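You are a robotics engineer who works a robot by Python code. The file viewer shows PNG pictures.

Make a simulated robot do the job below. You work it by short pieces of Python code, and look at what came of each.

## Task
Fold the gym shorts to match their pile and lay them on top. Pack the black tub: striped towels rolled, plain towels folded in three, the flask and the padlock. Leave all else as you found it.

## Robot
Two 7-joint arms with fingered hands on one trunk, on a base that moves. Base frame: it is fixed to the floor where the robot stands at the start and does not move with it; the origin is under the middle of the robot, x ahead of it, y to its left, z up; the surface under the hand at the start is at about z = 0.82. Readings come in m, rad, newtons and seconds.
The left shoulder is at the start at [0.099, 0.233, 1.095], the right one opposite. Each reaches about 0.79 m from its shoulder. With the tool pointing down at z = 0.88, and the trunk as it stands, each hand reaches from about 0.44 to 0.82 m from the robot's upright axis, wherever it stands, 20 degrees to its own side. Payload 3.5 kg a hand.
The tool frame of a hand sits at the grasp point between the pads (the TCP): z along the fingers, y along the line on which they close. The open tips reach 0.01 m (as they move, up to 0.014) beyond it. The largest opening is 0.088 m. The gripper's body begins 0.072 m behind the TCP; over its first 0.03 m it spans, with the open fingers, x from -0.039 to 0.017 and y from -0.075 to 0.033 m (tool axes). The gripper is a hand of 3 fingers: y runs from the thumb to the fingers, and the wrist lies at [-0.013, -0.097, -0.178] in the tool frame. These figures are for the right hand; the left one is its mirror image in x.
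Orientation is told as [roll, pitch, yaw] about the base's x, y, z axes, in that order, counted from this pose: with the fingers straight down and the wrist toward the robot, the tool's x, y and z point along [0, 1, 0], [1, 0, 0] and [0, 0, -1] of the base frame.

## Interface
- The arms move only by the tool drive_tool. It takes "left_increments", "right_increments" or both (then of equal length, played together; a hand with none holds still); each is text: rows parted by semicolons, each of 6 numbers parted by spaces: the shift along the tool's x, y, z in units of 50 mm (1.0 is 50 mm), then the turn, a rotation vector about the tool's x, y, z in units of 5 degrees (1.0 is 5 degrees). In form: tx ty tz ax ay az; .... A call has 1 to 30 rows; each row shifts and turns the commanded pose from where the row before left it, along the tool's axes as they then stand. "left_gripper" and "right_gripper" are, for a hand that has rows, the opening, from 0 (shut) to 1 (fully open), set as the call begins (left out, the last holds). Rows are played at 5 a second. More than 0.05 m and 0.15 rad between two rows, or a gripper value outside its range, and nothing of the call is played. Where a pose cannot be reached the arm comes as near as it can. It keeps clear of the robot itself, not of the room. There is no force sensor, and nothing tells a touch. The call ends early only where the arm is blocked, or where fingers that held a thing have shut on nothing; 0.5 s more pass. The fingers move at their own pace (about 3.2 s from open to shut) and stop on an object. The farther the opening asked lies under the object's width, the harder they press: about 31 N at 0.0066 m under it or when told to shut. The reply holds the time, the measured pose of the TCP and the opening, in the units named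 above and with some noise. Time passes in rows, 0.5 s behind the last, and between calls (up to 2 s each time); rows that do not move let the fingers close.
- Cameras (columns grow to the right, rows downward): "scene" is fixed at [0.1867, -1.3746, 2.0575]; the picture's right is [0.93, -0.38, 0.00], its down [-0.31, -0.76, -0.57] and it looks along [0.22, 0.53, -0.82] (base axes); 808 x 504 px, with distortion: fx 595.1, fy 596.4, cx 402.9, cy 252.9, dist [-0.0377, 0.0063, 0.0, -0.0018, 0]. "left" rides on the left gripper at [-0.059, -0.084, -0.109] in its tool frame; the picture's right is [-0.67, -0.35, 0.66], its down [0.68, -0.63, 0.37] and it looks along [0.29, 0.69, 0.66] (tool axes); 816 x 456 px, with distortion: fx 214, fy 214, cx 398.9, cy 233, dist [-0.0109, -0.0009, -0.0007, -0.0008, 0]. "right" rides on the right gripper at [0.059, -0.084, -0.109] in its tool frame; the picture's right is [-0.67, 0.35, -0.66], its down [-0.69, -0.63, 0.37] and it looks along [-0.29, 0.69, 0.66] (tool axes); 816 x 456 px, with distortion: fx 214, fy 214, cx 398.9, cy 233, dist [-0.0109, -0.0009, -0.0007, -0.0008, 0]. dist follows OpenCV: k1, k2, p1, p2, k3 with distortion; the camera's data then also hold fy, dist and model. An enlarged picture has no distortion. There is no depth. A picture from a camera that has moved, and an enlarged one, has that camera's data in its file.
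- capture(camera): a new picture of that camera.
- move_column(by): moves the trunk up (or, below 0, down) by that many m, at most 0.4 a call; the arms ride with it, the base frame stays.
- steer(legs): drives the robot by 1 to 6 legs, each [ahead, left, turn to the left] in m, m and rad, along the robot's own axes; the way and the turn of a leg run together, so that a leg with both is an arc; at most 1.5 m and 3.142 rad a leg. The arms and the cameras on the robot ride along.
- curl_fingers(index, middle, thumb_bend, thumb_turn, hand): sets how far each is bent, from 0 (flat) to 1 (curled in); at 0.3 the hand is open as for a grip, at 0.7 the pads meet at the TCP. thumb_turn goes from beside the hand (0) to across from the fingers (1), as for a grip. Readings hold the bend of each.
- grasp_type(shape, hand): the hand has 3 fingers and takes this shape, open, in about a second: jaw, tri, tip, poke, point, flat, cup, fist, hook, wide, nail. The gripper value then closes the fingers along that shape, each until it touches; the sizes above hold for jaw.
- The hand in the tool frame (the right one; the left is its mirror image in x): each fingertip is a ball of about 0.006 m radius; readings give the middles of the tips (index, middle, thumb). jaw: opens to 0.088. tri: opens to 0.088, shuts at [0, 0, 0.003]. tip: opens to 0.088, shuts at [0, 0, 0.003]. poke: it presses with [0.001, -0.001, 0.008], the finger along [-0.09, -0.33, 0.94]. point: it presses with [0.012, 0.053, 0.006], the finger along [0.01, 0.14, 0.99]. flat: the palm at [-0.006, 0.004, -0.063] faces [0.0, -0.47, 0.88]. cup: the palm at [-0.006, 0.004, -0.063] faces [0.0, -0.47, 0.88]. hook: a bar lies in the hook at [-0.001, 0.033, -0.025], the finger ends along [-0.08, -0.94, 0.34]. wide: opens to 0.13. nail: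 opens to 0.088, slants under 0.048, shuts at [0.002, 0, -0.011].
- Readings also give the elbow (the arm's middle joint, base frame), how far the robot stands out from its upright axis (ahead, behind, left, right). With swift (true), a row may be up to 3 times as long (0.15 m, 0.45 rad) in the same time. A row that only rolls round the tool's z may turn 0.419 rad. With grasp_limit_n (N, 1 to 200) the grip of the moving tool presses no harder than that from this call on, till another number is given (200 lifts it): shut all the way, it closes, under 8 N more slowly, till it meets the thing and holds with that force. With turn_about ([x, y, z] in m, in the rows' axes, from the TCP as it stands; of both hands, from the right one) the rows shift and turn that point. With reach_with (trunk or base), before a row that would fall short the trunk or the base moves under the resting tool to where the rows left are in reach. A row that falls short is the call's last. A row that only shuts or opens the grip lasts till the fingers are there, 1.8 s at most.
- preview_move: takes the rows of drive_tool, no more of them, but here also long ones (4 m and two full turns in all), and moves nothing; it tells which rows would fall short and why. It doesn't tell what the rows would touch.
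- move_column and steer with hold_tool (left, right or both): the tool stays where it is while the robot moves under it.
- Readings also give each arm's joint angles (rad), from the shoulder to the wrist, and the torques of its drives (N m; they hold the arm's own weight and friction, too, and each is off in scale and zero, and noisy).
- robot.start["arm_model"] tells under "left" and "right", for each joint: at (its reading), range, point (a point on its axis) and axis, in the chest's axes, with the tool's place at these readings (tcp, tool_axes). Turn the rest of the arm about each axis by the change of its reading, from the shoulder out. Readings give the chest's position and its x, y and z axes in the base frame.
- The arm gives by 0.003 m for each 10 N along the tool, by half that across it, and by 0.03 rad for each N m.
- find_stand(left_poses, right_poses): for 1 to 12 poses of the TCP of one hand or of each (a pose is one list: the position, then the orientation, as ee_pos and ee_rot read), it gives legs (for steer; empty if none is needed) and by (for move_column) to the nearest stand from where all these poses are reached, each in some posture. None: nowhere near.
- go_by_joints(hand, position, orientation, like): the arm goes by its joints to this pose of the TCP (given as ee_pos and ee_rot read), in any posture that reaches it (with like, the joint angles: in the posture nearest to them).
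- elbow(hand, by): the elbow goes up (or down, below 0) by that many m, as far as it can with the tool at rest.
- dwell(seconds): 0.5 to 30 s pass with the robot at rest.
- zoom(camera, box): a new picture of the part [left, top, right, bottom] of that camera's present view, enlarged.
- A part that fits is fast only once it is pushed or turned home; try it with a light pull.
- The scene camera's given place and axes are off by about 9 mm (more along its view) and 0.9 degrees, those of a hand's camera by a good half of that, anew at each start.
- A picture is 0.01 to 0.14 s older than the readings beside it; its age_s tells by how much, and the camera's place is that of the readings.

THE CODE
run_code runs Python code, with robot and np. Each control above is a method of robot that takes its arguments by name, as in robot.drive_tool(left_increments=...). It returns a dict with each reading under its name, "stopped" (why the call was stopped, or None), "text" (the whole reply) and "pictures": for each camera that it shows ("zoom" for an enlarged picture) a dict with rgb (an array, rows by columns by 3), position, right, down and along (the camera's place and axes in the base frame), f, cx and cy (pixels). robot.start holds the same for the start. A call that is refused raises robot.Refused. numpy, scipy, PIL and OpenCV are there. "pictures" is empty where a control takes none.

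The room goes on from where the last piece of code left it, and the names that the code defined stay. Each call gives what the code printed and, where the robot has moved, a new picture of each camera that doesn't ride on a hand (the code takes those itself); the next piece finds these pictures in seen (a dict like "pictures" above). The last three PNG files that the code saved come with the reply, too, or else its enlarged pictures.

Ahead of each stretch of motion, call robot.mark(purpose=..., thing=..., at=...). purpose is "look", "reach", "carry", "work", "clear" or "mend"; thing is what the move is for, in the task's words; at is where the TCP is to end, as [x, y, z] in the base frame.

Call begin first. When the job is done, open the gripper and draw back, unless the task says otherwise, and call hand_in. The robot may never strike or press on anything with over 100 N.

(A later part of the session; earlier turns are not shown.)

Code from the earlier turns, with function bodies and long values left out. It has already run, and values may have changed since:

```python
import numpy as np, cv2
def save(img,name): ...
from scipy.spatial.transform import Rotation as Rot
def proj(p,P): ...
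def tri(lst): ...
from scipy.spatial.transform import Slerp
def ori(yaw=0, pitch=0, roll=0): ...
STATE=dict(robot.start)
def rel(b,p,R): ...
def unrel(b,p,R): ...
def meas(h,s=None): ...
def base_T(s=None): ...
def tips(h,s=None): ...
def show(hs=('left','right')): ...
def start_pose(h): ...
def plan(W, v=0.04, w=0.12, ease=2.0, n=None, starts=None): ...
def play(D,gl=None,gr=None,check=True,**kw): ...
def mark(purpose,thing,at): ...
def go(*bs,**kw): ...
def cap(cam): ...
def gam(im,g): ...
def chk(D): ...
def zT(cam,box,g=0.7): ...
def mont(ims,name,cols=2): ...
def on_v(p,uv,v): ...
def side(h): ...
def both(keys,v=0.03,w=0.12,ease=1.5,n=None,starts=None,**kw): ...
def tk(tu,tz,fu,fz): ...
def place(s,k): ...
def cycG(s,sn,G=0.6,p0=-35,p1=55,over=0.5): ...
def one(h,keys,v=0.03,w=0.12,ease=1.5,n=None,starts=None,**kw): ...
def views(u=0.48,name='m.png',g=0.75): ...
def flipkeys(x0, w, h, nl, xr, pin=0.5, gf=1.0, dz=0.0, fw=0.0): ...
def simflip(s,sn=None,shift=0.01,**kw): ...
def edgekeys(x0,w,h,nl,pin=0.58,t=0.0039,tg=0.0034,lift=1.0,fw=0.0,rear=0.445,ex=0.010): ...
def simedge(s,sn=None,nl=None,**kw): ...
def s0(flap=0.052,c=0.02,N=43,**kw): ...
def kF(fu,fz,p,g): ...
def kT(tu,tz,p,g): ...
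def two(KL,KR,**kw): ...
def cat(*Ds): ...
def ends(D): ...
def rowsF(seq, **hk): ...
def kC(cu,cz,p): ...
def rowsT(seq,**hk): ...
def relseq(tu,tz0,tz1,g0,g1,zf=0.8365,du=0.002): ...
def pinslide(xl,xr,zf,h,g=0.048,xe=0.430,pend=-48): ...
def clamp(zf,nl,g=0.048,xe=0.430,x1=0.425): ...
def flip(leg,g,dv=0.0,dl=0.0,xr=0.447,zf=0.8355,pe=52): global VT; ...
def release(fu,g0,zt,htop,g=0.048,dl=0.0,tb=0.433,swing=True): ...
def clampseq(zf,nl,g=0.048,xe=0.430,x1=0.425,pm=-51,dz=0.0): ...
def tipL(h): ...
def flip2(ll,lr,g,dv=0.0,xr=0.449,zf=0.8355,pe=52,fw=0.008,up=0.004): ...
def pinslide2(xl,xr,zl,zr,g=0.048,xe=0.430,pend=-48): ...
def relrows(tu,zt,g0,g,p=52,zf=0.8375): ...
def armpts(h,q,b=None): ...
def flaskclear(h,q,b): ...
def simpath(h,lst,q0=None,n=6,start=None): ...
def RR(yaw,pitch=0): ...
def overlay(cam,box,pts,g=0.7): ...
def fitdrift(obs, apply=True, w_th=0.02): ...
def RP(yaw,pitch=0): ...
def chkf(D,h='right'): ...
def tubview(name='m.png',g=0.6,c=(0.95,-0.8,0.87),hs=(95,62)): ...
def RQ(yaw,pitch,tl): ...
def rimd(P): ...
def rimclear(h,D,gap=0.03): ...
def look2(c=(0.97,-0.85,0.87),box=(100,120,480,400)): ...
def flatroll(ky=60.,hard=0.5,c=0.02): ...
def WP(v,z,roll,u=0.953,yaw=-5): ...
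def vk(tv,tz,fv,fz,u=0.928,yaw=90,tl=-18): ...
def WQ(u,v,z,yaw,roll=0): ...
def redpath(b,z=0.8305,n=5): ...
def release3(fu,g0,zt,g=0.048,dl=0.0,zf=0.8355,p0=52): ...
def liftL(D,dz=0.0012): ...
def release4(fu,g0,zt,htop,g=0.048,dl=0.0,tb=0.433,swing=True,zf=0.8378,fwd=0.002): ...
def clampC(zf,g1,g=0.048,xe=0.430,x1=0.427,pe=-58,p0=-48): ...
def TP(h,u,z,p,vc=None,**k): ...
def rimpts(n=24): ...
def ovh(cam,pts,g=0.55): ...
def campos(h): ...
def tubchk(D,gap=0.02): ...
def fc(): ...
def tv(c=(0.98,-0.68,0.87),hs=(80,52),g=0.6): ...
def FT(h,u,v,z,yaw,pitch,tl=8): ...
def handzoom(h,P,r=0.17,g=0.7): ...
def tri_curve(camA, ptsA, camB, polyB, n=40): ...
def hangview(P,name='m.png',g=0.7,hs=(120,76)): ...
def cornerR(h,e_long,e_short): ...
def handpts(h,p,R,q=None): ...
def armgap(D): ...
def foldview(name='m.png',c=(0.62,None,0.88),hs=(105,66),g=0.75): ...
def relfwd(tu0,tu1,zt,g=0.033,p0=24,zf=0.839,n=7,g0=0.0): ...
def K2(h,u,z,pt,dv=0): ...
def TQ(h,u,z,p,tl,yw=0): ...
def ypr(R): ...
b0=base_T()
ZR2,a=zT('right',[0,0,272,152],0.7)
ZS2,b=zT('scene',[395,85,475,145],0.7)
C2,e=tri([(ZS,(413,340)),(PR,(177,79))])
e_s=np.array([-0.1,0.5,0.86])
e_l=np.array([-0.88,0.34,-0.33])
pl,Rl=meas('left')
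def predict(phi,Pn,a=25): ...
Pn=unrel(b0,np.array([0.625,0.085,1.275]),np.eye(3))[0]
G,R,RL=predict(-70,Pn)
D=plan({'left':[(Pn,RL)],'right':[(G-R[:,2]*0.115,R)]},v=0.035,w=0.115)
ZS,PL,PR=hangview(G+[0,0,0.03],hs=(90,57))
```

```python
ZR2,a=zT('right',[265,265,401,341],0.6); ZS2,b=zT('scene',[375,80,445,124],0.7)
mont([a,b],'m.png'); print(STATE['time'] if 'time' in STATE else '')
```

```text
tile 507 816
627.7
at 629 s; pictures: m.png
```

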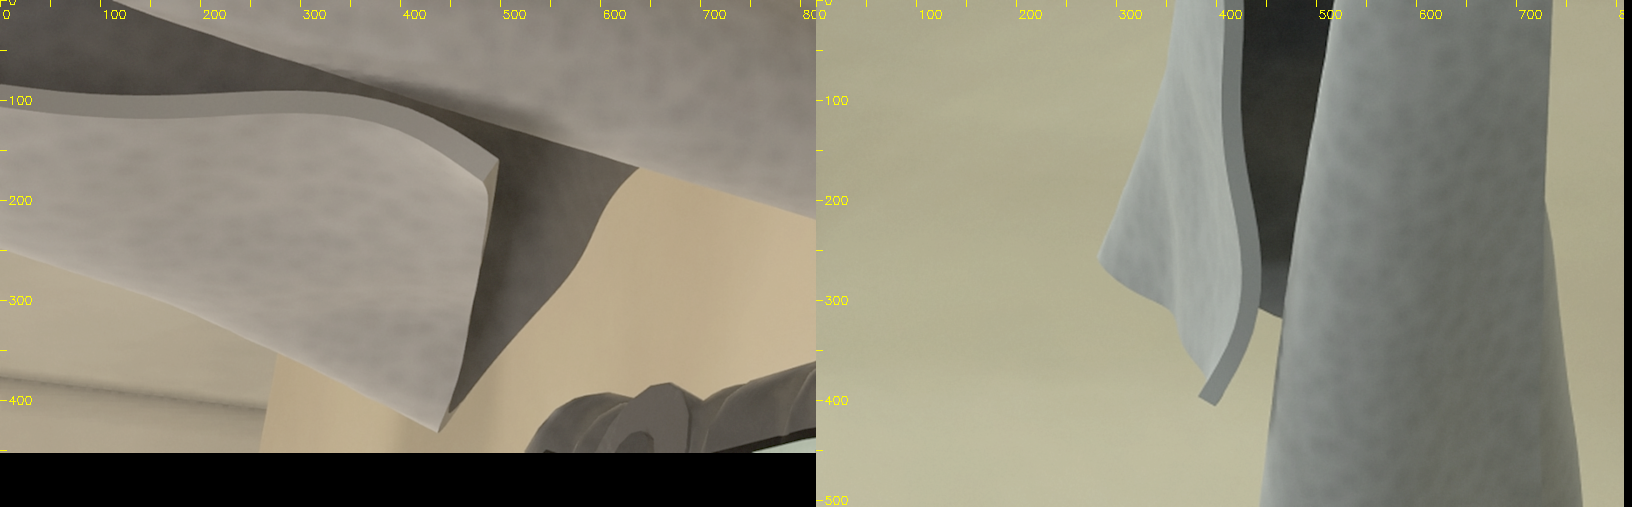

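```python
ZR3,a=zT('right',[265,265,401,341],0.6); ZS3,b=zT('scene',[375,80,445,124],0.7)
print(np.abs(ZR3['rgb'].astype(int)-ZR2['rgb']).mean(),np.abs(ZS3['rgb'].astype(int)-ZS2['rgb']).mean())
mont([a,b],'m.png')
C2,e=tri([(ZR2,(491,170)),(ZS2,(391,401))]); print(C2.round(4),e)
S_=tri_curve(ZR2,[(430,130),(370,108),(300,101),(150,107),(10,97)],ZS2,[(391,401),(418,355),(433,310),(435,260),(420,170),(415,100),(419,0)])
L_=tri_curve(ZR2,[(484,230),(474,300),(461,370),(439,430)],ZS2,[(385,388),(365,345),(357,308),(310,285),(283,260)])
p_,R_=meas('right'); print(((np.r_[[C2],S_,L_]-p_)@R_*1000).round(0))
```

```text
1.665929929734955 1.0278436867355374
tile 507 816
[ 0.6967 -0.1509  1.0619] [0.0014, 0.0014]
(430, 130) [ 0.695 -0.165  1.078] [395. 394.] miss 0.0000
(370, 108) [ 0.703 -0.153  1.083] [425. 333.] miss 0.0000
(300, 101) [ 0.705 -0.144  1.092] [434. 274.] miss 0.0000
(150, 107) [ 0.703 -0.135  1.111] [421. 175.] miss 0.0001
(10, 97) [ 0.703 -0.13   1.13 ] [416.  87.] miss 0.0001
(484, 230) [ 0.696 -0.132  1.052] [382. 382.] miss 0.0001
(474, 300) [ 0.696 -0.102  1.039] [363. 337.] miss 0.0000
(461, 370) [ 0.693 -0.074  1.027] [332. 296.] miss 0.0001
(439, 430) [ 0.685 -0.06   1.024] [289. 266.] miss 0.0001
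[[ -1.  17.  82.]
 [ 15.  11.  68.]
 [ 21.  14.  82.]
 [ 28.  12.  92.]
 [ 44.   0. 101.]
 [ 60.  -8. 107.]
 [-12.  18.  99.]
 [-29.  18. 128.]
 [-45.  15. 154.]
 [-52.   7. 166.]]
at 629 s; pictures: m.png
```

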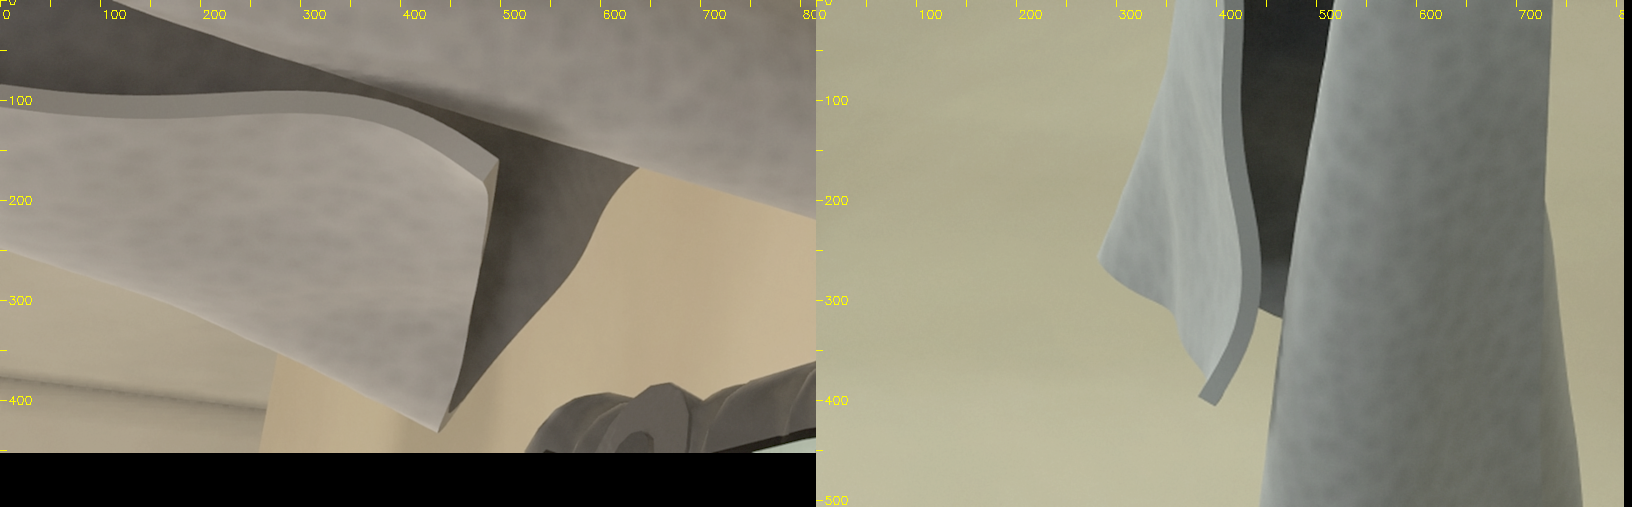

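```python
PR=cap('right'); ZS,a=zT('scene',[350,30,530,190],0.7)
polyS=proj(ZS,np.array([on_v(ZS2,(x,y),-0.15)[0] for x,y in [(518,0),(490,160),(465,330),(443,505)]]))
F_=tri_curve(ZR2,[(125,5),(330,70),(500,125),(640,167),(810,216)],ZS2,[(590,-500),(550,-200),(518,0),(490,160),(465,330),(443,505),(420,750)])
print(((F_-p_)@R_*1000).round(0)); print(campos('right'))
a=np.ascontiguousarray(a)
mont([a,gam(PR['rgb'],0.6)],'m.png')
```

```text
(125, 5) [ 0.718 -0.137  1.119] [493. 144.] miss 0.0000
(330, 70) [ 0.714 -0.141  1.087] [473. 278.] miss 0.0000
(500, 125) [ 0.712 -0.141  1.055] [457. 393.] miss 0.0003
(640, 167) [ 0.709 -0.144  1.028] [444. 501.] miss 0.0000
(810, 216) [ 0.707 -0.146  0.989] [431. 637.] miss 0.0002
[[ 58.  11. 103.]
 [ 27.  21.  97.]
 [ -2.  32.  94.]
 [-28.  41.  89.]
 [-64.  55.  84.]]
[ 0.5896 -0.3285  1.1467]
tile 507 816
at 629 s; pictures: m.png
```

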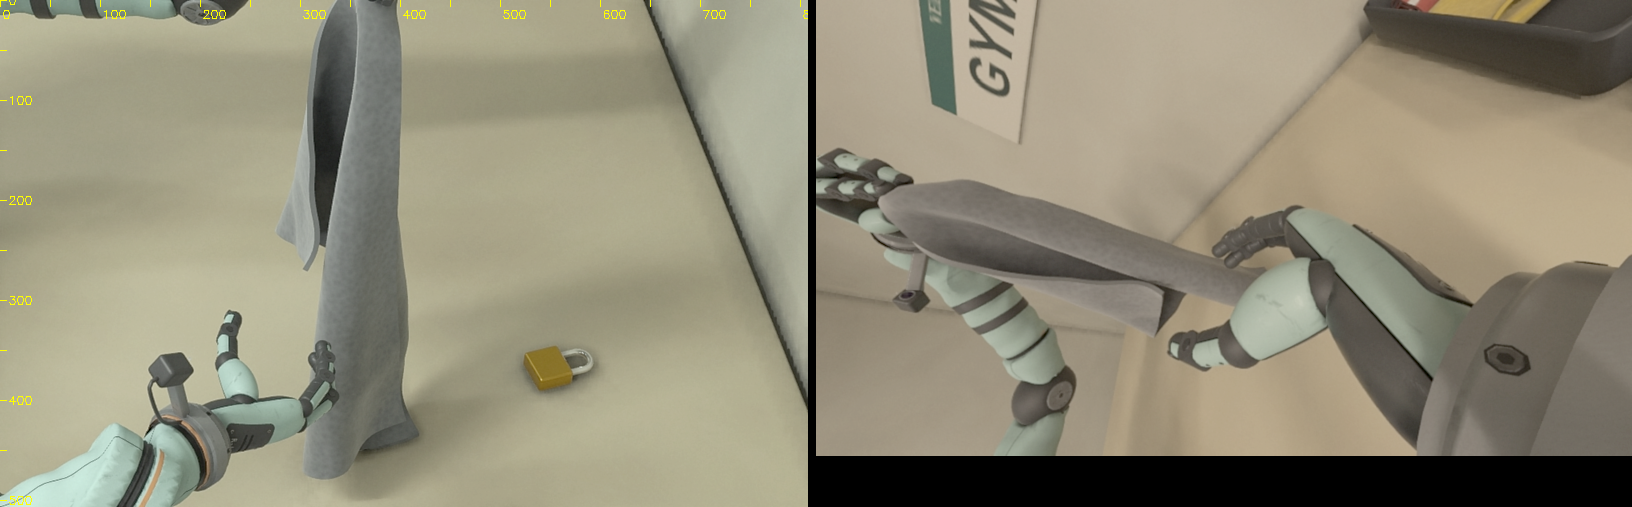

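```python
p_,R_=meas('right')
Rc2=R_@Rot.from_euler('y',-12,degrees=True).as_matrix()
Gc=p_+R_@np.array([0.008,0.0045,0.100])
D=plan({'right':[(Gc-Rc2[:,2]*0.036,Rc2)]},v=0.018,w=0.08,ease=1.3); chk(D)
mark('reach','grey plain towel',Gc)
play(D,gr=0.032/0.088); show(('right',))
ZR2,a=zT('right',[330,230,466,306],0.6); ZS2,b=overlay('scene',[370,85,440,129],tips('right'))
mont([a,b],'m.png')
```

```text
right n 6 ikerr 0.000 low elbow [ 0.27 -0.38  0.99] low wrist [ 0.54 -0.38  1.09] low cam [ 0.59 -0.32  1.15] end q [ 1.35  0.76 -0.61  1.42  2.18 -1.11  1.5 ] end elbow [ 0.31 -0.37  1.03]
every row is in reach
right [ 0.6886 -0.1669  1.0811] ypr [-10.6  24.2  81.7] gap 0.0313  err(mm) [ 0.5  0.6 -0.1] q [ 1.35  0.77 -0.62  1.44  2.16 -1.1   1.52] elbow [ 0.31 -0.37  1.03]
base [  0.159   0.115 -28.089] t 630.5 stopped None
tile 507 816
at 631 s; pictures: scene, m.png
```

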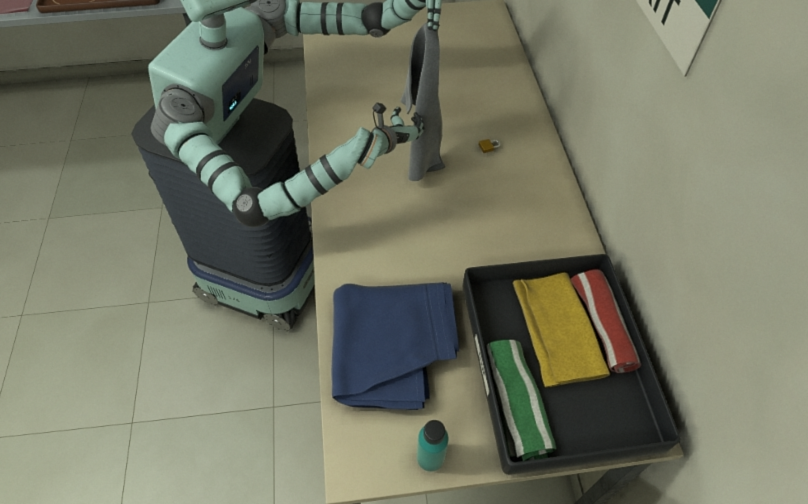

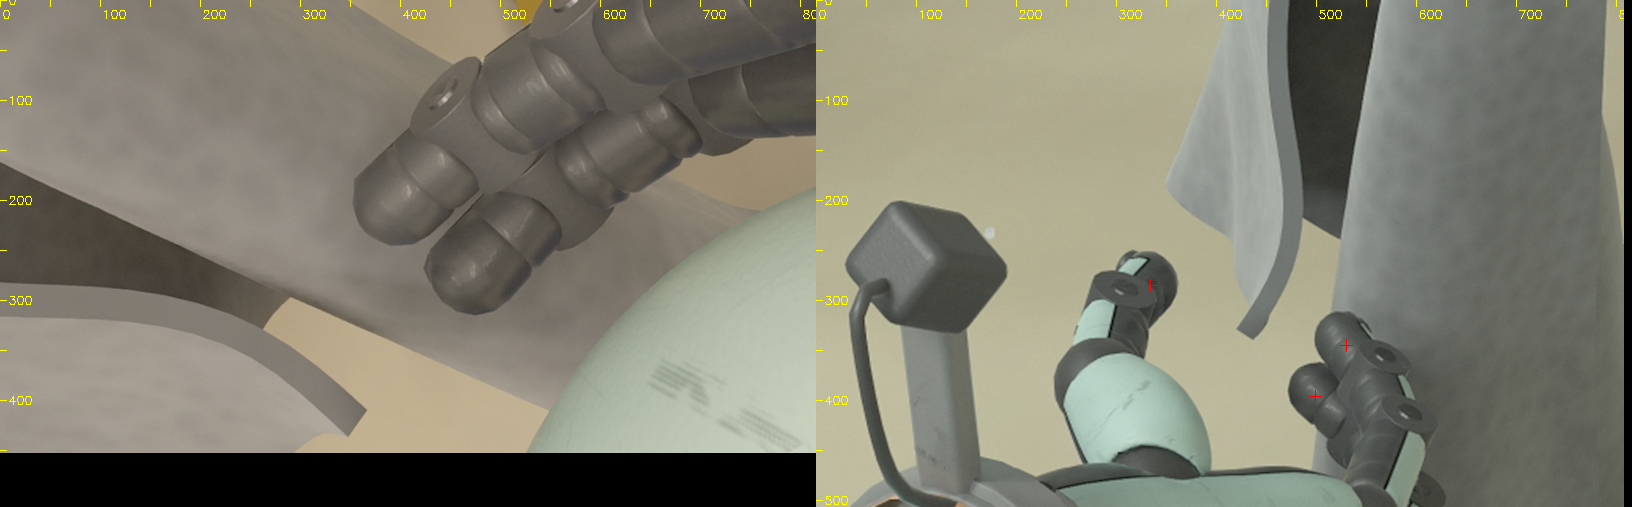

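```python
p1,R1=meas('right'); T=tips('right')
C2b,e=tri([(ZR2,(357,422)),(ZS2,(429,334))]); print(C2b.round(4),e,((C2b-p1)@R1*1000).round(0))
S2=tri_curve(ZR2,[(270,352),(200,318),(100,303),(5,299)],ZS2,[(429,334),(460,285),(474,240),(476,190),(462,110),(460,0)])
F2=tri_curve(ZR2,[(5,165),(150,232),(290,297),(420,355),(545,410)],ZS2,[(600,-200),(563,0),(540,140),(525,240),(514,320),(497,475),(480,650)])
print(((np.r_[S2,F2]-p1)@R1*1000).round(0)); print(((T-p1)@R1*1000).round(0))
Z,b=overlay('scene',[370,85,440,129],np.r_[T,T+R1[:,2]*0.018,T+R1[:,2]*0.036]); save(b,'m.png')
```

```text
[ 0.6914 -0.1505  1.0657] [0.0003, 0.0003] [-12.   6.  18.]
(270, 352) [ 0.699 -0.146  1.076] [462. 279.] miss 0.0001
(200, 318) [ 0.702 -0.143  1.086] [474. 236.] miss 0.0001
(100, 303) [ 0.702 -0.137  1.097] [474. 178.] miss 0.0001
(5, 299) [ 0.701 -0.134  1.108] [465. 126.] miss 0.0001
(5, 165) [ 0.718 -0.134  1.11 ] [545. 111.] miss 0.0002
(150, 232) [ 0.715 -0.136  1.089] [532. 196.] miss 0.0000
(290, 297) [ 0.713 -0.137  1.065] [518. 289.] miss 0.0002
(420, 355) [ 0.711 -0.139  1.039] [507. 388.] miss 0.0001
(545, 410) [ 0.709 -0.14   1.008] [495. 497.] miss 0.0003
[[  2.   8.  22.]
 [ 11.   6.  25.]
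 [ 22.   1.  29.]
 [ 31.  -6.  30.]
 [ 41.   9.  32.]
 [ 20.  15.  33.]
 [ -2.  23.  34.]
 [-27.  32.  36.]
 [-56.  43.  38.]]
[[  5.  22.   2.]
 [ -9.  22.   3.]
 [  1. -22.   3.]]
at 631 s; pictures: m.png
```

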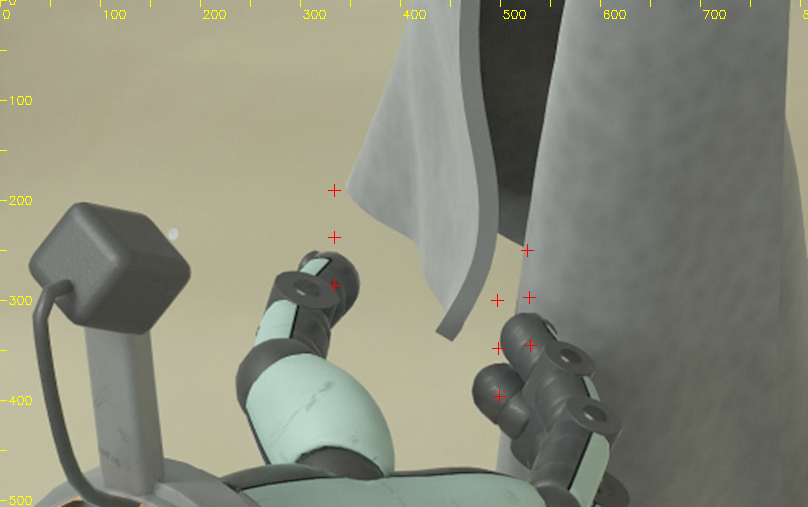

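```python
Gd=p1+R1@np.array([0.001,-0.004,0.0375])
D=plan({'right':[(p1+R1@np.array([0.0005,-0.0035,0.014]),R1),(Gd,R1)]},v=0.012,ease=1.2)
play(D); show(('right',))
ZR2,a=zT('right',[330,230,466,306],0.6); ZS2,b=overlay('scene',[370,85,440,129],tips('right'))
mont([a,b],'m.png')
```

```text
right [ 0.6903 -0.129   1.0786] ypr [-10.6  24.2  81.8] gap 0.0319  err(mm) [ 0.2  0.3 -0.1] q [ 1.37  0.74 -0.66  1.51  2.06 -1.02  1.61] elbow [ 0.32 -0.37  1.03]
base [  0.159   0.115 -28.089] t 632.2 stopped None
tile 507 816
at 632 s; pictures: scene, m.png
```

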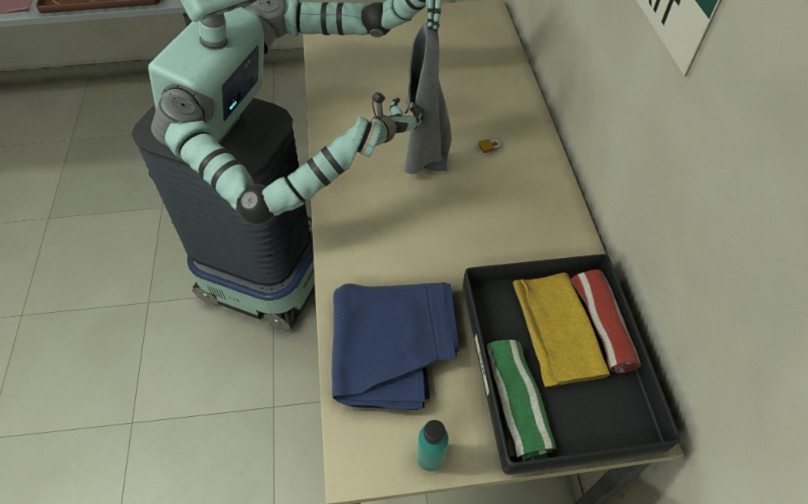

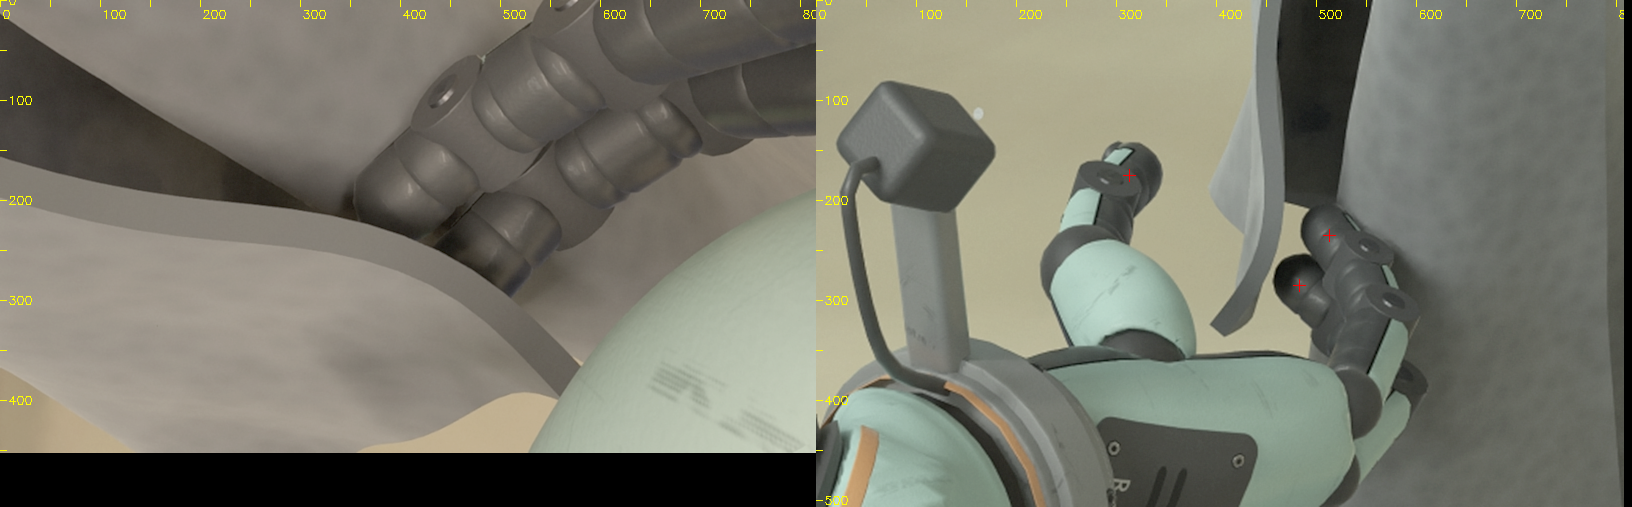

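```python
ZR2,a=zT('right',[330,230,466,306],0.6); ZS2,b=overlay('scene',[370,85,440,129],tips('right'))
mont([a,b],'m.png')
p2,R2=meas('right')
S2=tri_curve(ZR2,[(565,378),(500,305),(400,248),(300,226),(150,205),(5,178)],ZS2,[(403,328),(430,298),(448,250),(456,200),(455,130),(450,60),(452,0)])
print(((S2-p2)@R2*1000).round(0))
```

```text
tile 507 816
(565, 378) [ 0.688 -0.148  1.068] [410. 320.] miss 0.0001
(500, 305) [ 0.693 -0.148  1.078] [436. 282.] miss 0.0001
(400, 248) [ 0.697 -0.145  1.09 ] [452. 227.] miss 0.0001
(300, 226) [ 0.698 -0.139  1.099] [456. 177.] miss 0.0002
(150, 205) [ 0.698 -0.132  1.113] [453. 103.] miss 0.0001
(5, 178) [ 0.698 -0.128  1.126] [451.  40.] miss 0.0001
[[-12.   5. -18.]
 [ -1.   6. -18.]
 [ 12.   4. -16.]
 [ 21.   0. -12.]
 [ 34.  -6.  -7.]
 [ 46. -13.  -4.]]
at 634 s; pictures: m.png
```

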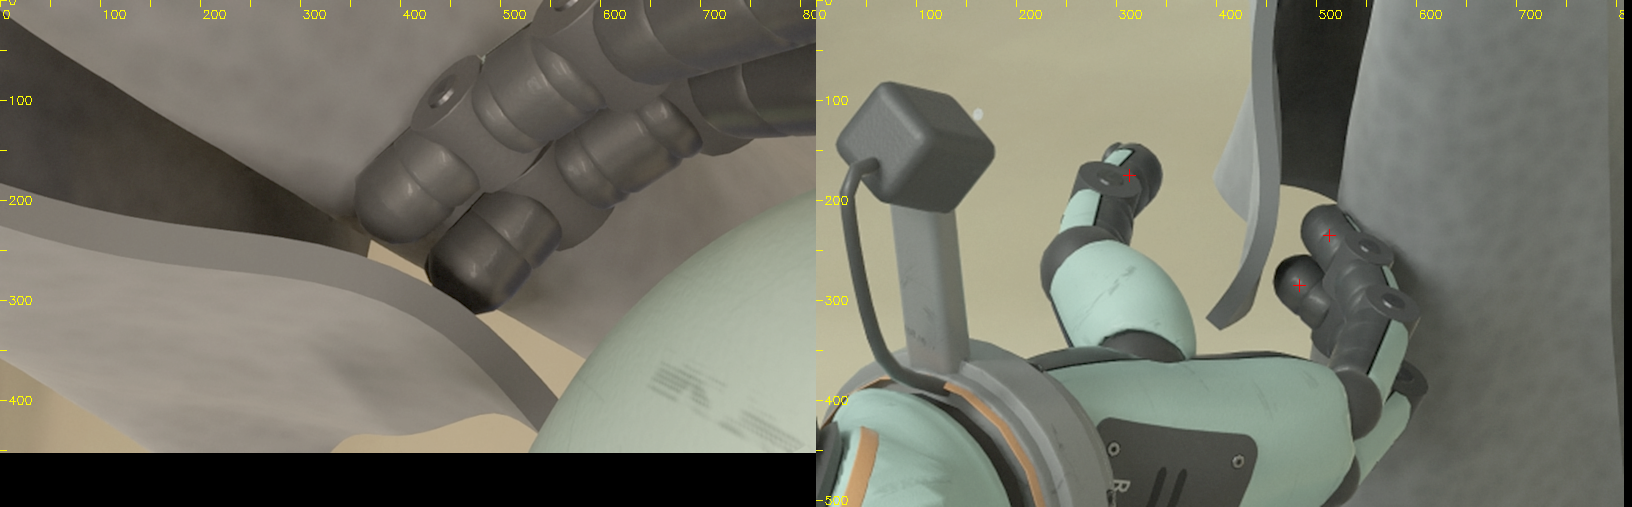

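```python
play({'right':[start_pose('right')]},gr=0,grasp_limit_n=10); show(('right',))
b0=base_T()
def U(p,R): return unrel(b0,np.array(p,float),R)
Rl1=ori(0,-40,-6); Rr1=ori(0,-40,6)
Rl0=rel(b0,*start_pose('left'))[1]; Rr0=rel(b0,*start_pose('right'))[1]
def mid(A,B,t): return Slerp([0,1],Rot.from_matrix([A,B]))([t]).as_matrix()[0]
W={'left':[U((0.655,0.098,1.283),mid(Rl0,Rl1,0.5)),U((0.69,0.108,1.29),Rl1)],'right':[U((0.63,-0.062,1.158),mid(Rr0,Rr1,0.5)),U((0.69,-0.108,1.29),Rr1)]}
D=plan(W,v=0.03,w=0.105,ease=2.0); chk(D); armgap(D)
print([round(float(np.linalg.norm(a[0]-b[0])),3) for a,b in zip(D['left'],D['right'])])
ZR2,a=zT('right',[330,230,466,306],0.6); ZS2,b=overlay('scene',[370,85,440,129],tips('right'))
mont([a,b],'m.png')
```

```text
right [ 0.6903 -0.1293  1.0786] ypr [-10.6  24.2  81.7] gap 0.0  err(mm) [ 0.2  0.  -0.1] q [ 1.37  0.74 -0.66  1.51  2.06 -1.01  1.61] elbow [ 0.32 -0.37  1.03]
base [  0.159   0.115 -28.085] t 638.0 stopped None
left n 19 ikerr 0.000 low elbow [0.66 0.23 1.09] low wrist [0.81 0.09 1.3 ] low cam [0.72 0.04 1.27] end q [ 1.88  0.75 -0.64  1.35  1.08 -1.58  1.27] end elbow [0.64 0.22 1.17]
right n 19 ikerr 0.000 low elbow [ 0.32 -0.37  1.03] low wrist [ 0.57 -0.29  1.13] low cam [ 0.62 -0.22  1.18] end q [ 2.    0.89 -0.91  1.37  1.2  -1.43  1.34] end elbow [ 0.32 -0.35  1.21]
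every row is in reach
gap between arms [0.148 0.149 0.152 0.152 0.152 0.152 0.152 0.152 0.153 0.154 0.154 0.152 0.139 0.125 0.111 0.098 0.084 0.075 0.071]
[0.206, 0.205, 0.204, 0.203, 0.203, 0.202, 0.203, 0.203, 0.204, 0.205, 0.206, 0.207, 0.207, 0.208, 0.209, 0.211, 0.213, 0.215, 0.216]
tile 507 816
at 638 s; pictures: scene, m.png
```

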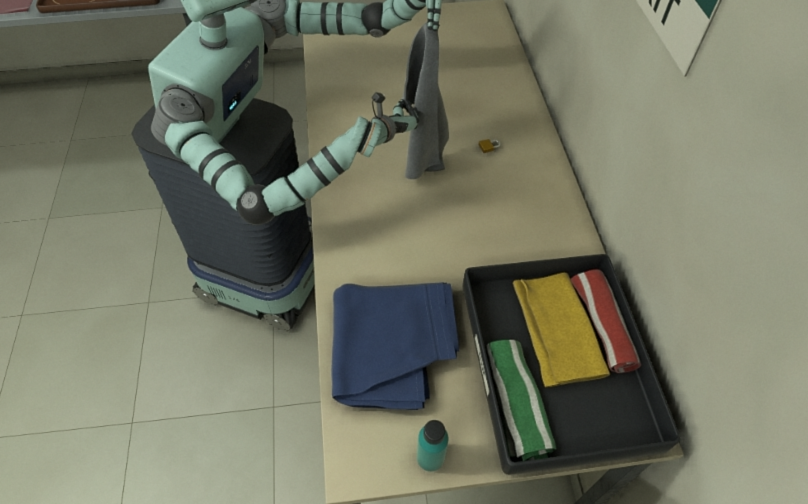

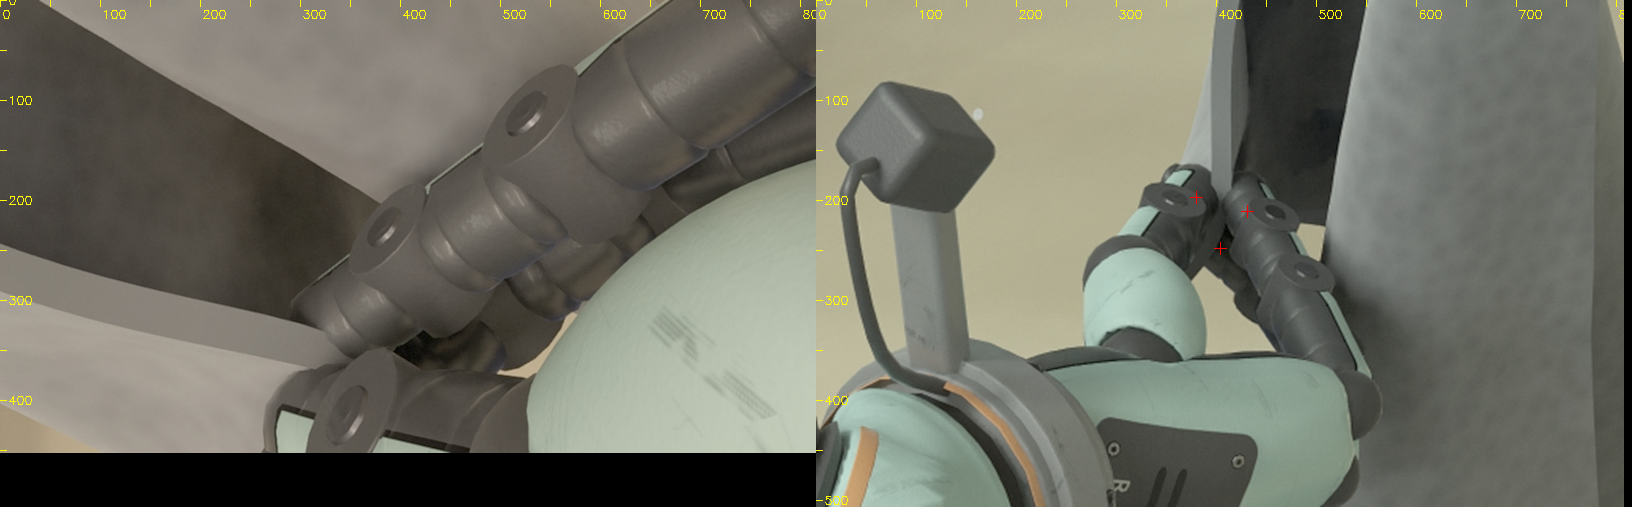

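```python
p2,R2=meas('right')
S2=tri_curve(ZR2,[(330,348),(200,316),(100,295),(5,268)],ZS2,[(402,230),(404,185),(405,130),(407,60),(410,0),(414,-80)])
print(((S2-p2)@R2*1000).round(0))
print(proj(ZR2,p2+np.array([[21,0,-12],[12,0,-16],[0,0,-17],[5,0,3],[34,0,-7]])/1000@R2.T).round(0))
```

```text
(330, 348) [ 0.687 -0.138  1.094] [404. 195.] miss 0.0001
(200, 316) [ 0.688 -0.134  1.107] [405. 133.] miss 0.0001
(100, 295) [ 0.688 -0.131  1.116] [406.  89.] miss 0.0000
(5, 268) [ 0.689 -0.129  1.125] [408.  49.] miss 0.0001
[[ 12.  -8. -11.]
 [ 24. -13.  -9.]
 [ 33. -17.  -6.]
 [ 41. -20.  -6.]]
[[303. 228.]
 [389. 276.]
 [474. 348.]
 [322. 355.]
 [184. 157.]]
at 638 s; pictures: none, as the robot has not moved
```

```python
mark('work','grey plain towel',D['right'][-1][0])
play(D); show()
ZS,PL,PR=hangview((0.77,-0.21,1.1),hs=(130,82))
```

```text
left [ 0.8181 -0.115   1.2899] ypr [-27.9 -40.2  -6.1] gap 0.0  err(mm) [-0.  -0.8 -0.1] q [ 1.87  0.75 -0.61  1.36  1.08 -1.6   1.27] elbow [0.64 0.22 1.17]
right [ 0.7163 -0.3044  1.29  ] ypr [-28.5 -40.1   6.2] gap 0.0  err(mm) [-0.1  0.4  0. ] q [ 2.    0.89 -0.9   1.38  1.2  -1.44  1.36] elbow [ 0.32 -0.35  1.21]
base [  0.159   0.115 -28.085] t 642.7 stopped None
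tile 507 816
at 643 s; pictures: scene, m.png
```

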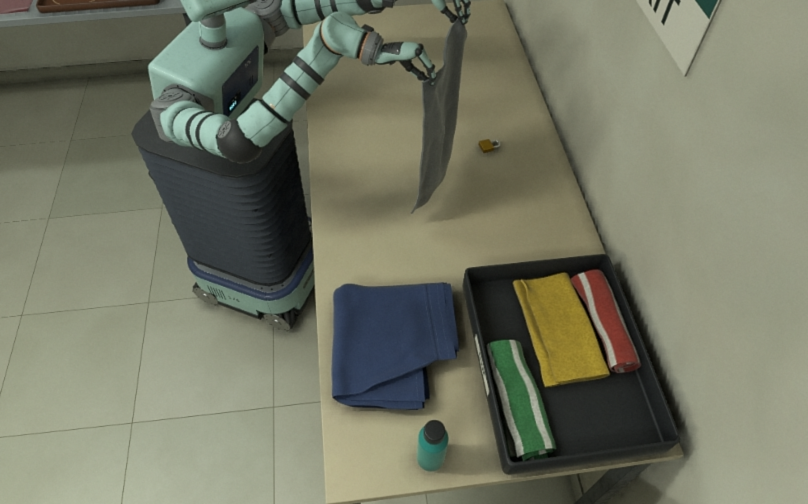

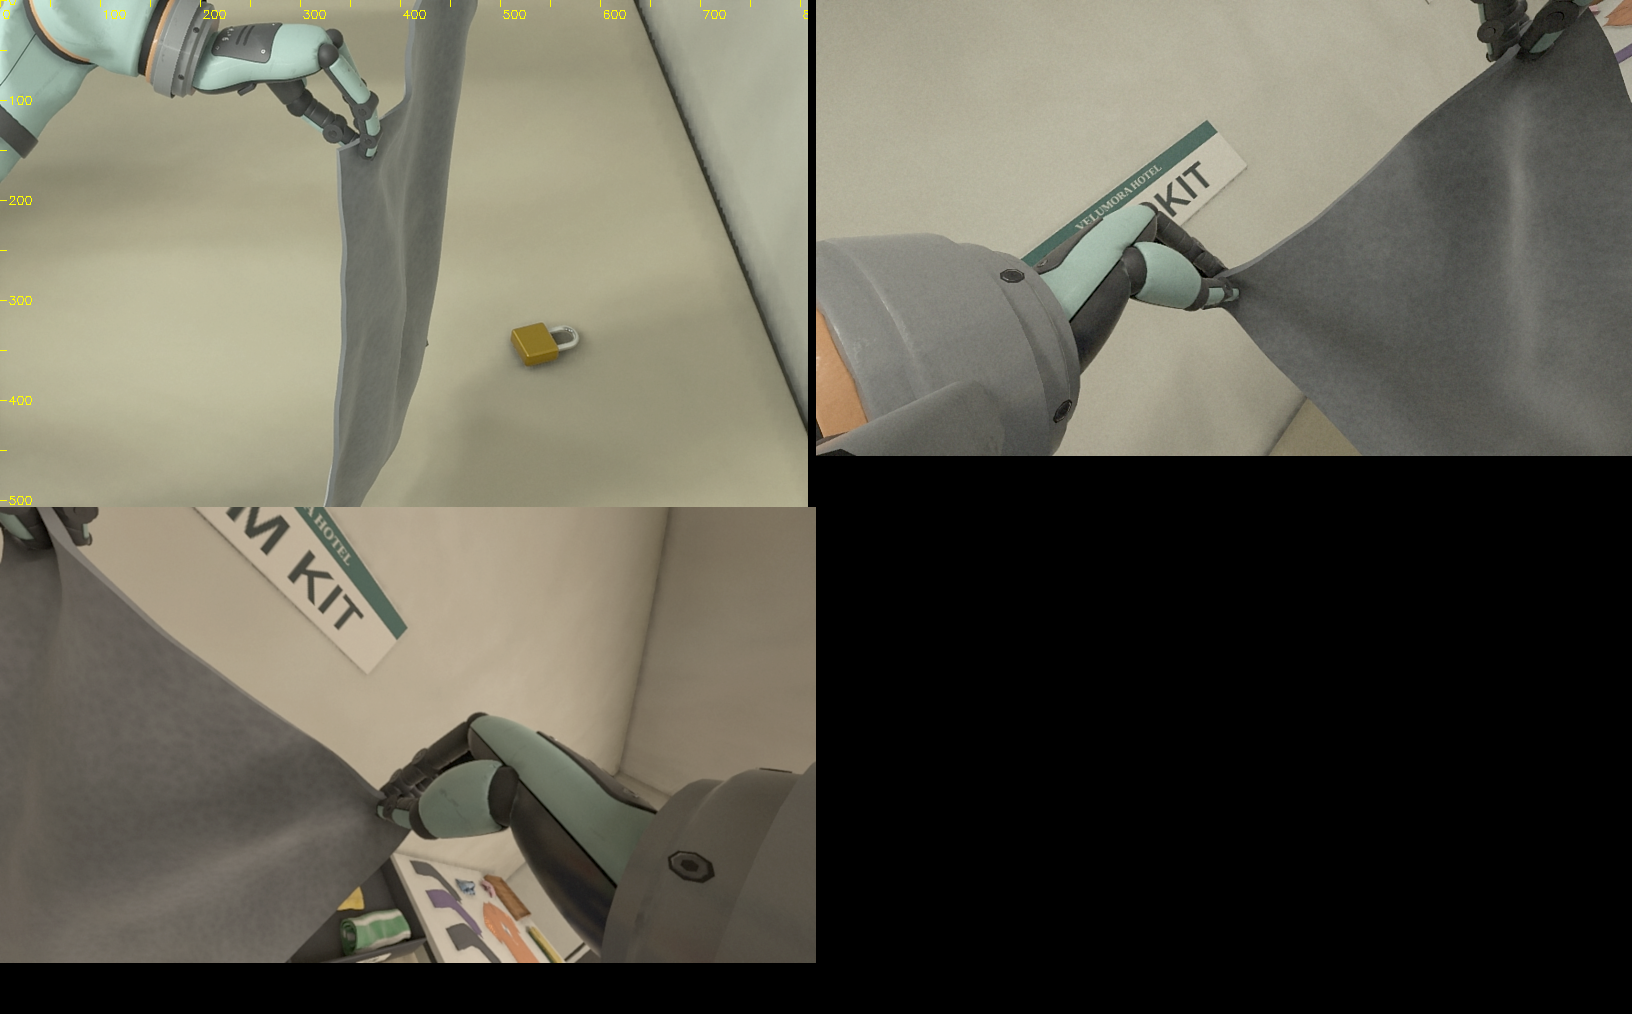

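```python
VT=-0.15
mark('carry','grey plain towel',(0.665,VT-0.108,1.29))
go((-0.025,VT,0)); show()
Za,a=overlay('scene',[350,10,470,86],np.r_[tips('left'),tips('right')])
Zb,b=zT('scene',[330,100,490,230],0.7)
_,c=ovh('left',rimpts()); _,d=ovh('right',rimpts())
mont([a,b,c,d],'m.png')
```

```text
left [ 0.6699 -0.0477  1.291 ] ypr [ -0.6 -40.3  -6. ] gap 0.0  q [ 1.87  0.75 -0.61  1.36  1.08 -1.6   1.27] elbow [0.36 0.16 1.17]
right [ 0.6666 -0.2628  1.2905] ypr [ -1.2 -40.2   6.3] gap 0.0  q [ 2.    0.89 -0.9   1.38  1.2  -1.44  1.36] elbow [ 0.33 -0.48  1.21]
base [-0.025 -0.141 -0.683] t 645.5 stopped None
tile 507 816
at 646 s; pictures: scene, m.png
```

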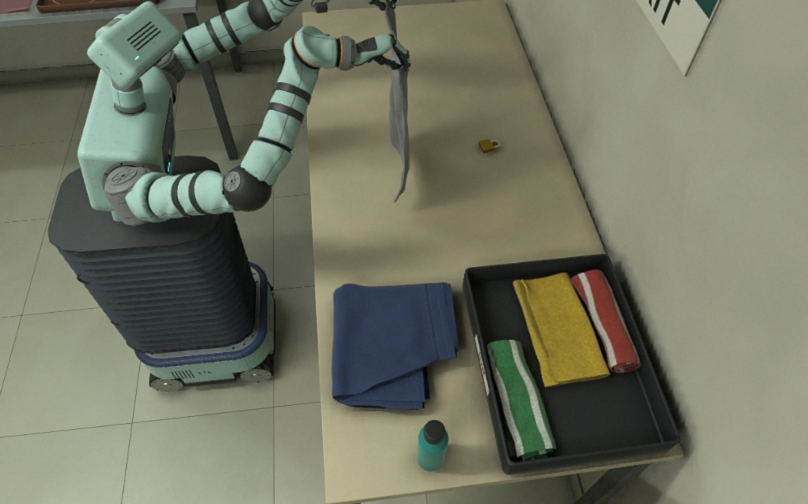

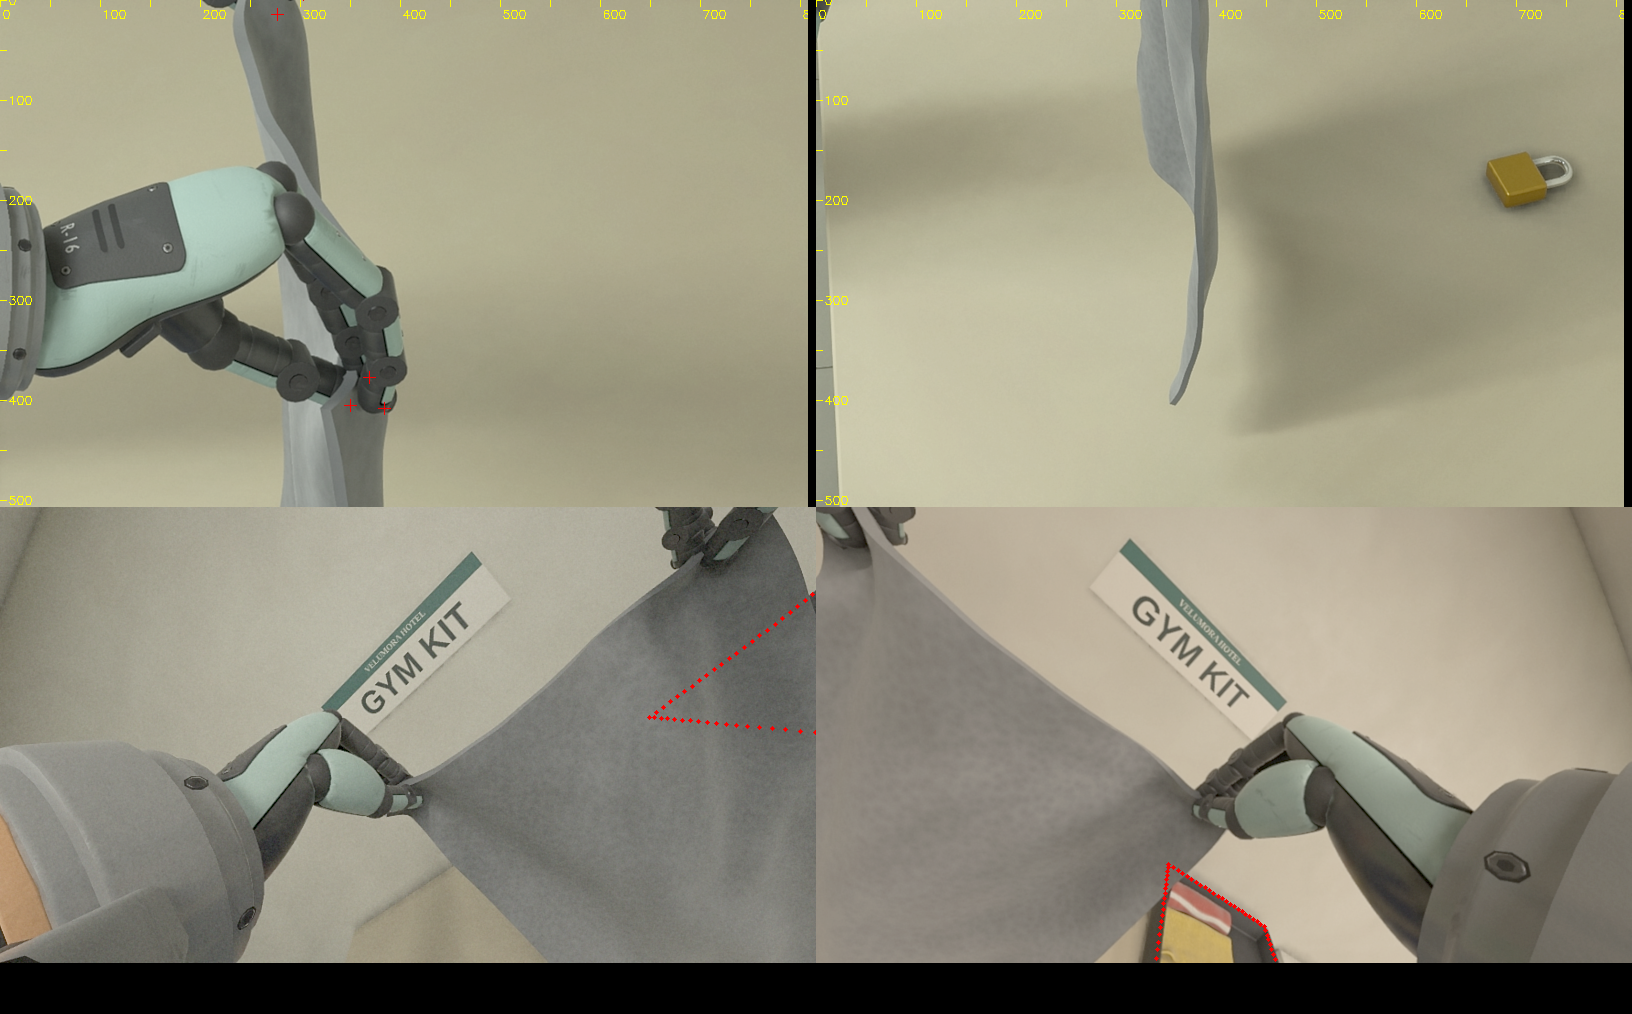

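```python
Zb,b=zT('scene',[350,110,450,210],0.7); Za,a=zT('scene',[370,35,440,85],0.7)
mont([a,b],'m.png')
print(b.shape)
```

```text
tile 507 816
(507, 808, 3)
at 648 s; pictures: m.png
```

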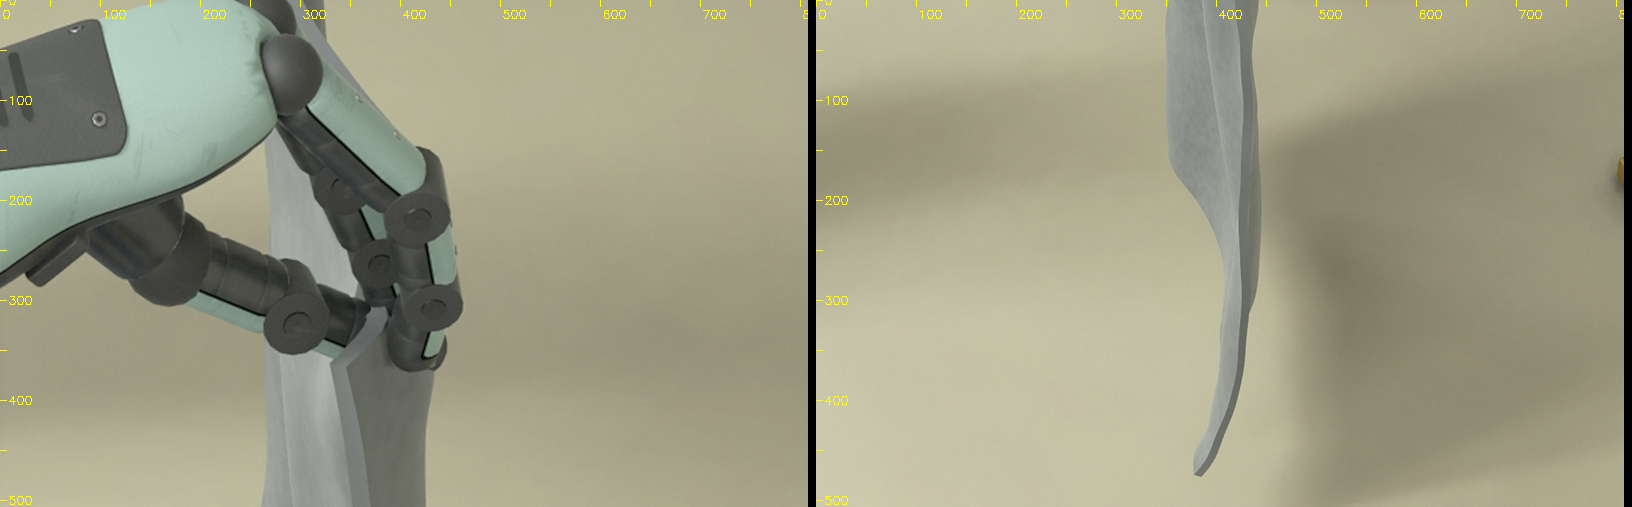

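```python
for v in (-0.28,-0.29,-0.30): print(v,on_v(Zb,(383,474),v).round(3),on_v(Za,(337,363),v).round(3))
for v in (-0.01,-0.02,-0.03): print(v,on_v(Zb,(353,165),v).round(3))
print(tips('right').round(3), proj(Za,tips('right')).round(0))
HC={'half':0.114,'tilt':6}
VT=-0.152
D=both([(0.77,1.272,-32),(0.768,1.232,-32),(0.715,1.21,-31),(0.65,1.172,-29)],v=0.025,**HC); chk(D)
D2=both([(0.55,1.06,-24),(0.462,1.035,-24),(0.448,0.97,-15)],starts=ends(D),**HC); chk(cat(D,D2))
```

```text
-0.28 [[ 0.648 -0.28   0.883]] [[ 0.653 -0.28   1.297]]
-0.29 [[ 0.647 -0.29   0.895]] [[ 0.652 -0.29   1.305]]
-0.3 [[ 0.645 -0.3    0.907]] [[ 0.651 -0.3    1.313]]
-0.01 [[ 0.663 -0.01   0.838]]
-0.02 [[ 0.662 -0.02   0.848]]
-0.03 [[ 0.66  -0.03   0.858]]
[[ 0.669 -0.259  1.29 ]
 [ 0.672 -0.272  1.288]
 [ 0.663 -0.263  1.283]] [[402. 319.]
 [424. 367.]
 [372. 362.]]
left n 13 ikerr 0.000 low elbow [0.36 0.2  1.11] low wrist [ 0.48 -0.01  1.28] low cam [ 0.52 -0.09  1.23] end q [ 1.65  0.79 -0.62  1.59  1.18 -1.74  1.44] end elbow [0.36 0.2  1.11]
right n 13 ikerr 0.101 low elbow [ 0.34 -0.48  1.21] low wrist [ 0.61 -0.3   1.34] low cam [ 0.52 -0.22  1.23] end q [ 2.25  0.33 -0.34  0.06  0.99 -1.49  0.62] end elbow [ 0.33 -0.31  1.25]
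right hand would fall short: row 5 (row 5: the arm is stretched; short by 0.004 m and 0.017 rad; another posture of the arm reaches the last pose; with reach_with the robot looks for a place from which the rows are in reach)
left n 25 ikerr 0.000 low elbow [0.32 0.27 1.03] low wrist [ 0.31 -0.01  1.11] low cam [ 0.34 -0.09  1.06] end q [ 1.27  0.96 -0.79  2.45  1.45 -2.22  2.26] end elbow [0.32 0.27 1.03]
right n 25 ikerr 0.246 low elbow [ 0.35 -0.27  1.17] low wrist [ 0.62 -0.19  1.2 ] low cam [ 0.34 -0.22  1.06] end q [ 2.02  0.1  -0.2   0.06  1.1  -2.16  1.08] end elbow [ 0.35 -0.27  1.17]
right hand would fall short: row 5 (row 5: the arm is stretched; short by 0.004 m and 0.017 rad; another posture of the arm reaches the last pose; with reach_with the robot looks for a place from which the rows are in reach)
at 648 s; pictures: scene
```

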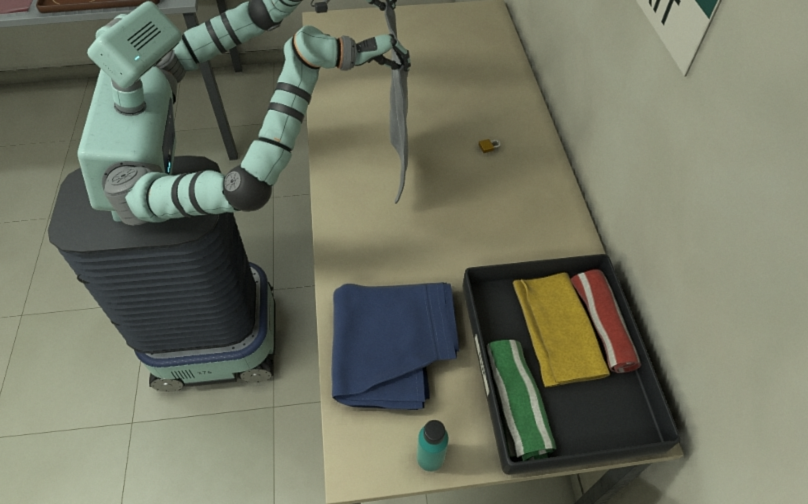

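```python
D=both([(0.745,1.272,-41),(0.78,1.244,-40)],v=0.02,ease=2.0,**HC); chk(D)
mark('work','grey plain towel',D['right'][-1][0])
play(D); show()
ZS,PL,PR=hangview((0.78,-0.17,0.98),hs=(110,70))
```

```text
left n 9 ikerr 0.000 low elbow [0.36 0.16 1.17] low wrist [ 0.59 -0.01  1.32] low cam [ 0.64 -0.09  1.28] end q [ 1.93  0.56 -0.7   0.76  0.9  -1.07  0.9 ] end elbow [0.37 0.11 1.17]
right n 9 ikerr 0.000 low elbow [ 0.36 -0.41  1.19] low wrist [ 0.59 -0.3   1.32] low cam [ 0.64 -0.22  1.28] end q [ 2.    0.62 -0.95  0.73  1.07 -0.96  0.92] end elbow [ 0.36 -0.41  1.19]
every row is in reach
left [ 0.781  -0.0366  1.2441] ypr [  0.1 -39.9  -6.1] gap 0.0  err(mm) [1.  1.4 0.1] q [ 1.92  0.57 -0.68  0.78  0.89 -1.1   0.91] elbow [0.37 0.11 1.17]
right [ 0.7816 -0.2639  1.2444] ypr [  0.  -40.1   6.3] gap 0.0  err(mm) [1.6 2.1 0.4] q [ 2.    0.62 -0.92  0.75  1.06 -0.98  0.93] elbow [ 0.36 -0.41  1.19]
base [-0.025 -0.141 -0.67 ] t 650.1 stopped None
tile 507 816
at 650 s; pictures: scene, m.png
```

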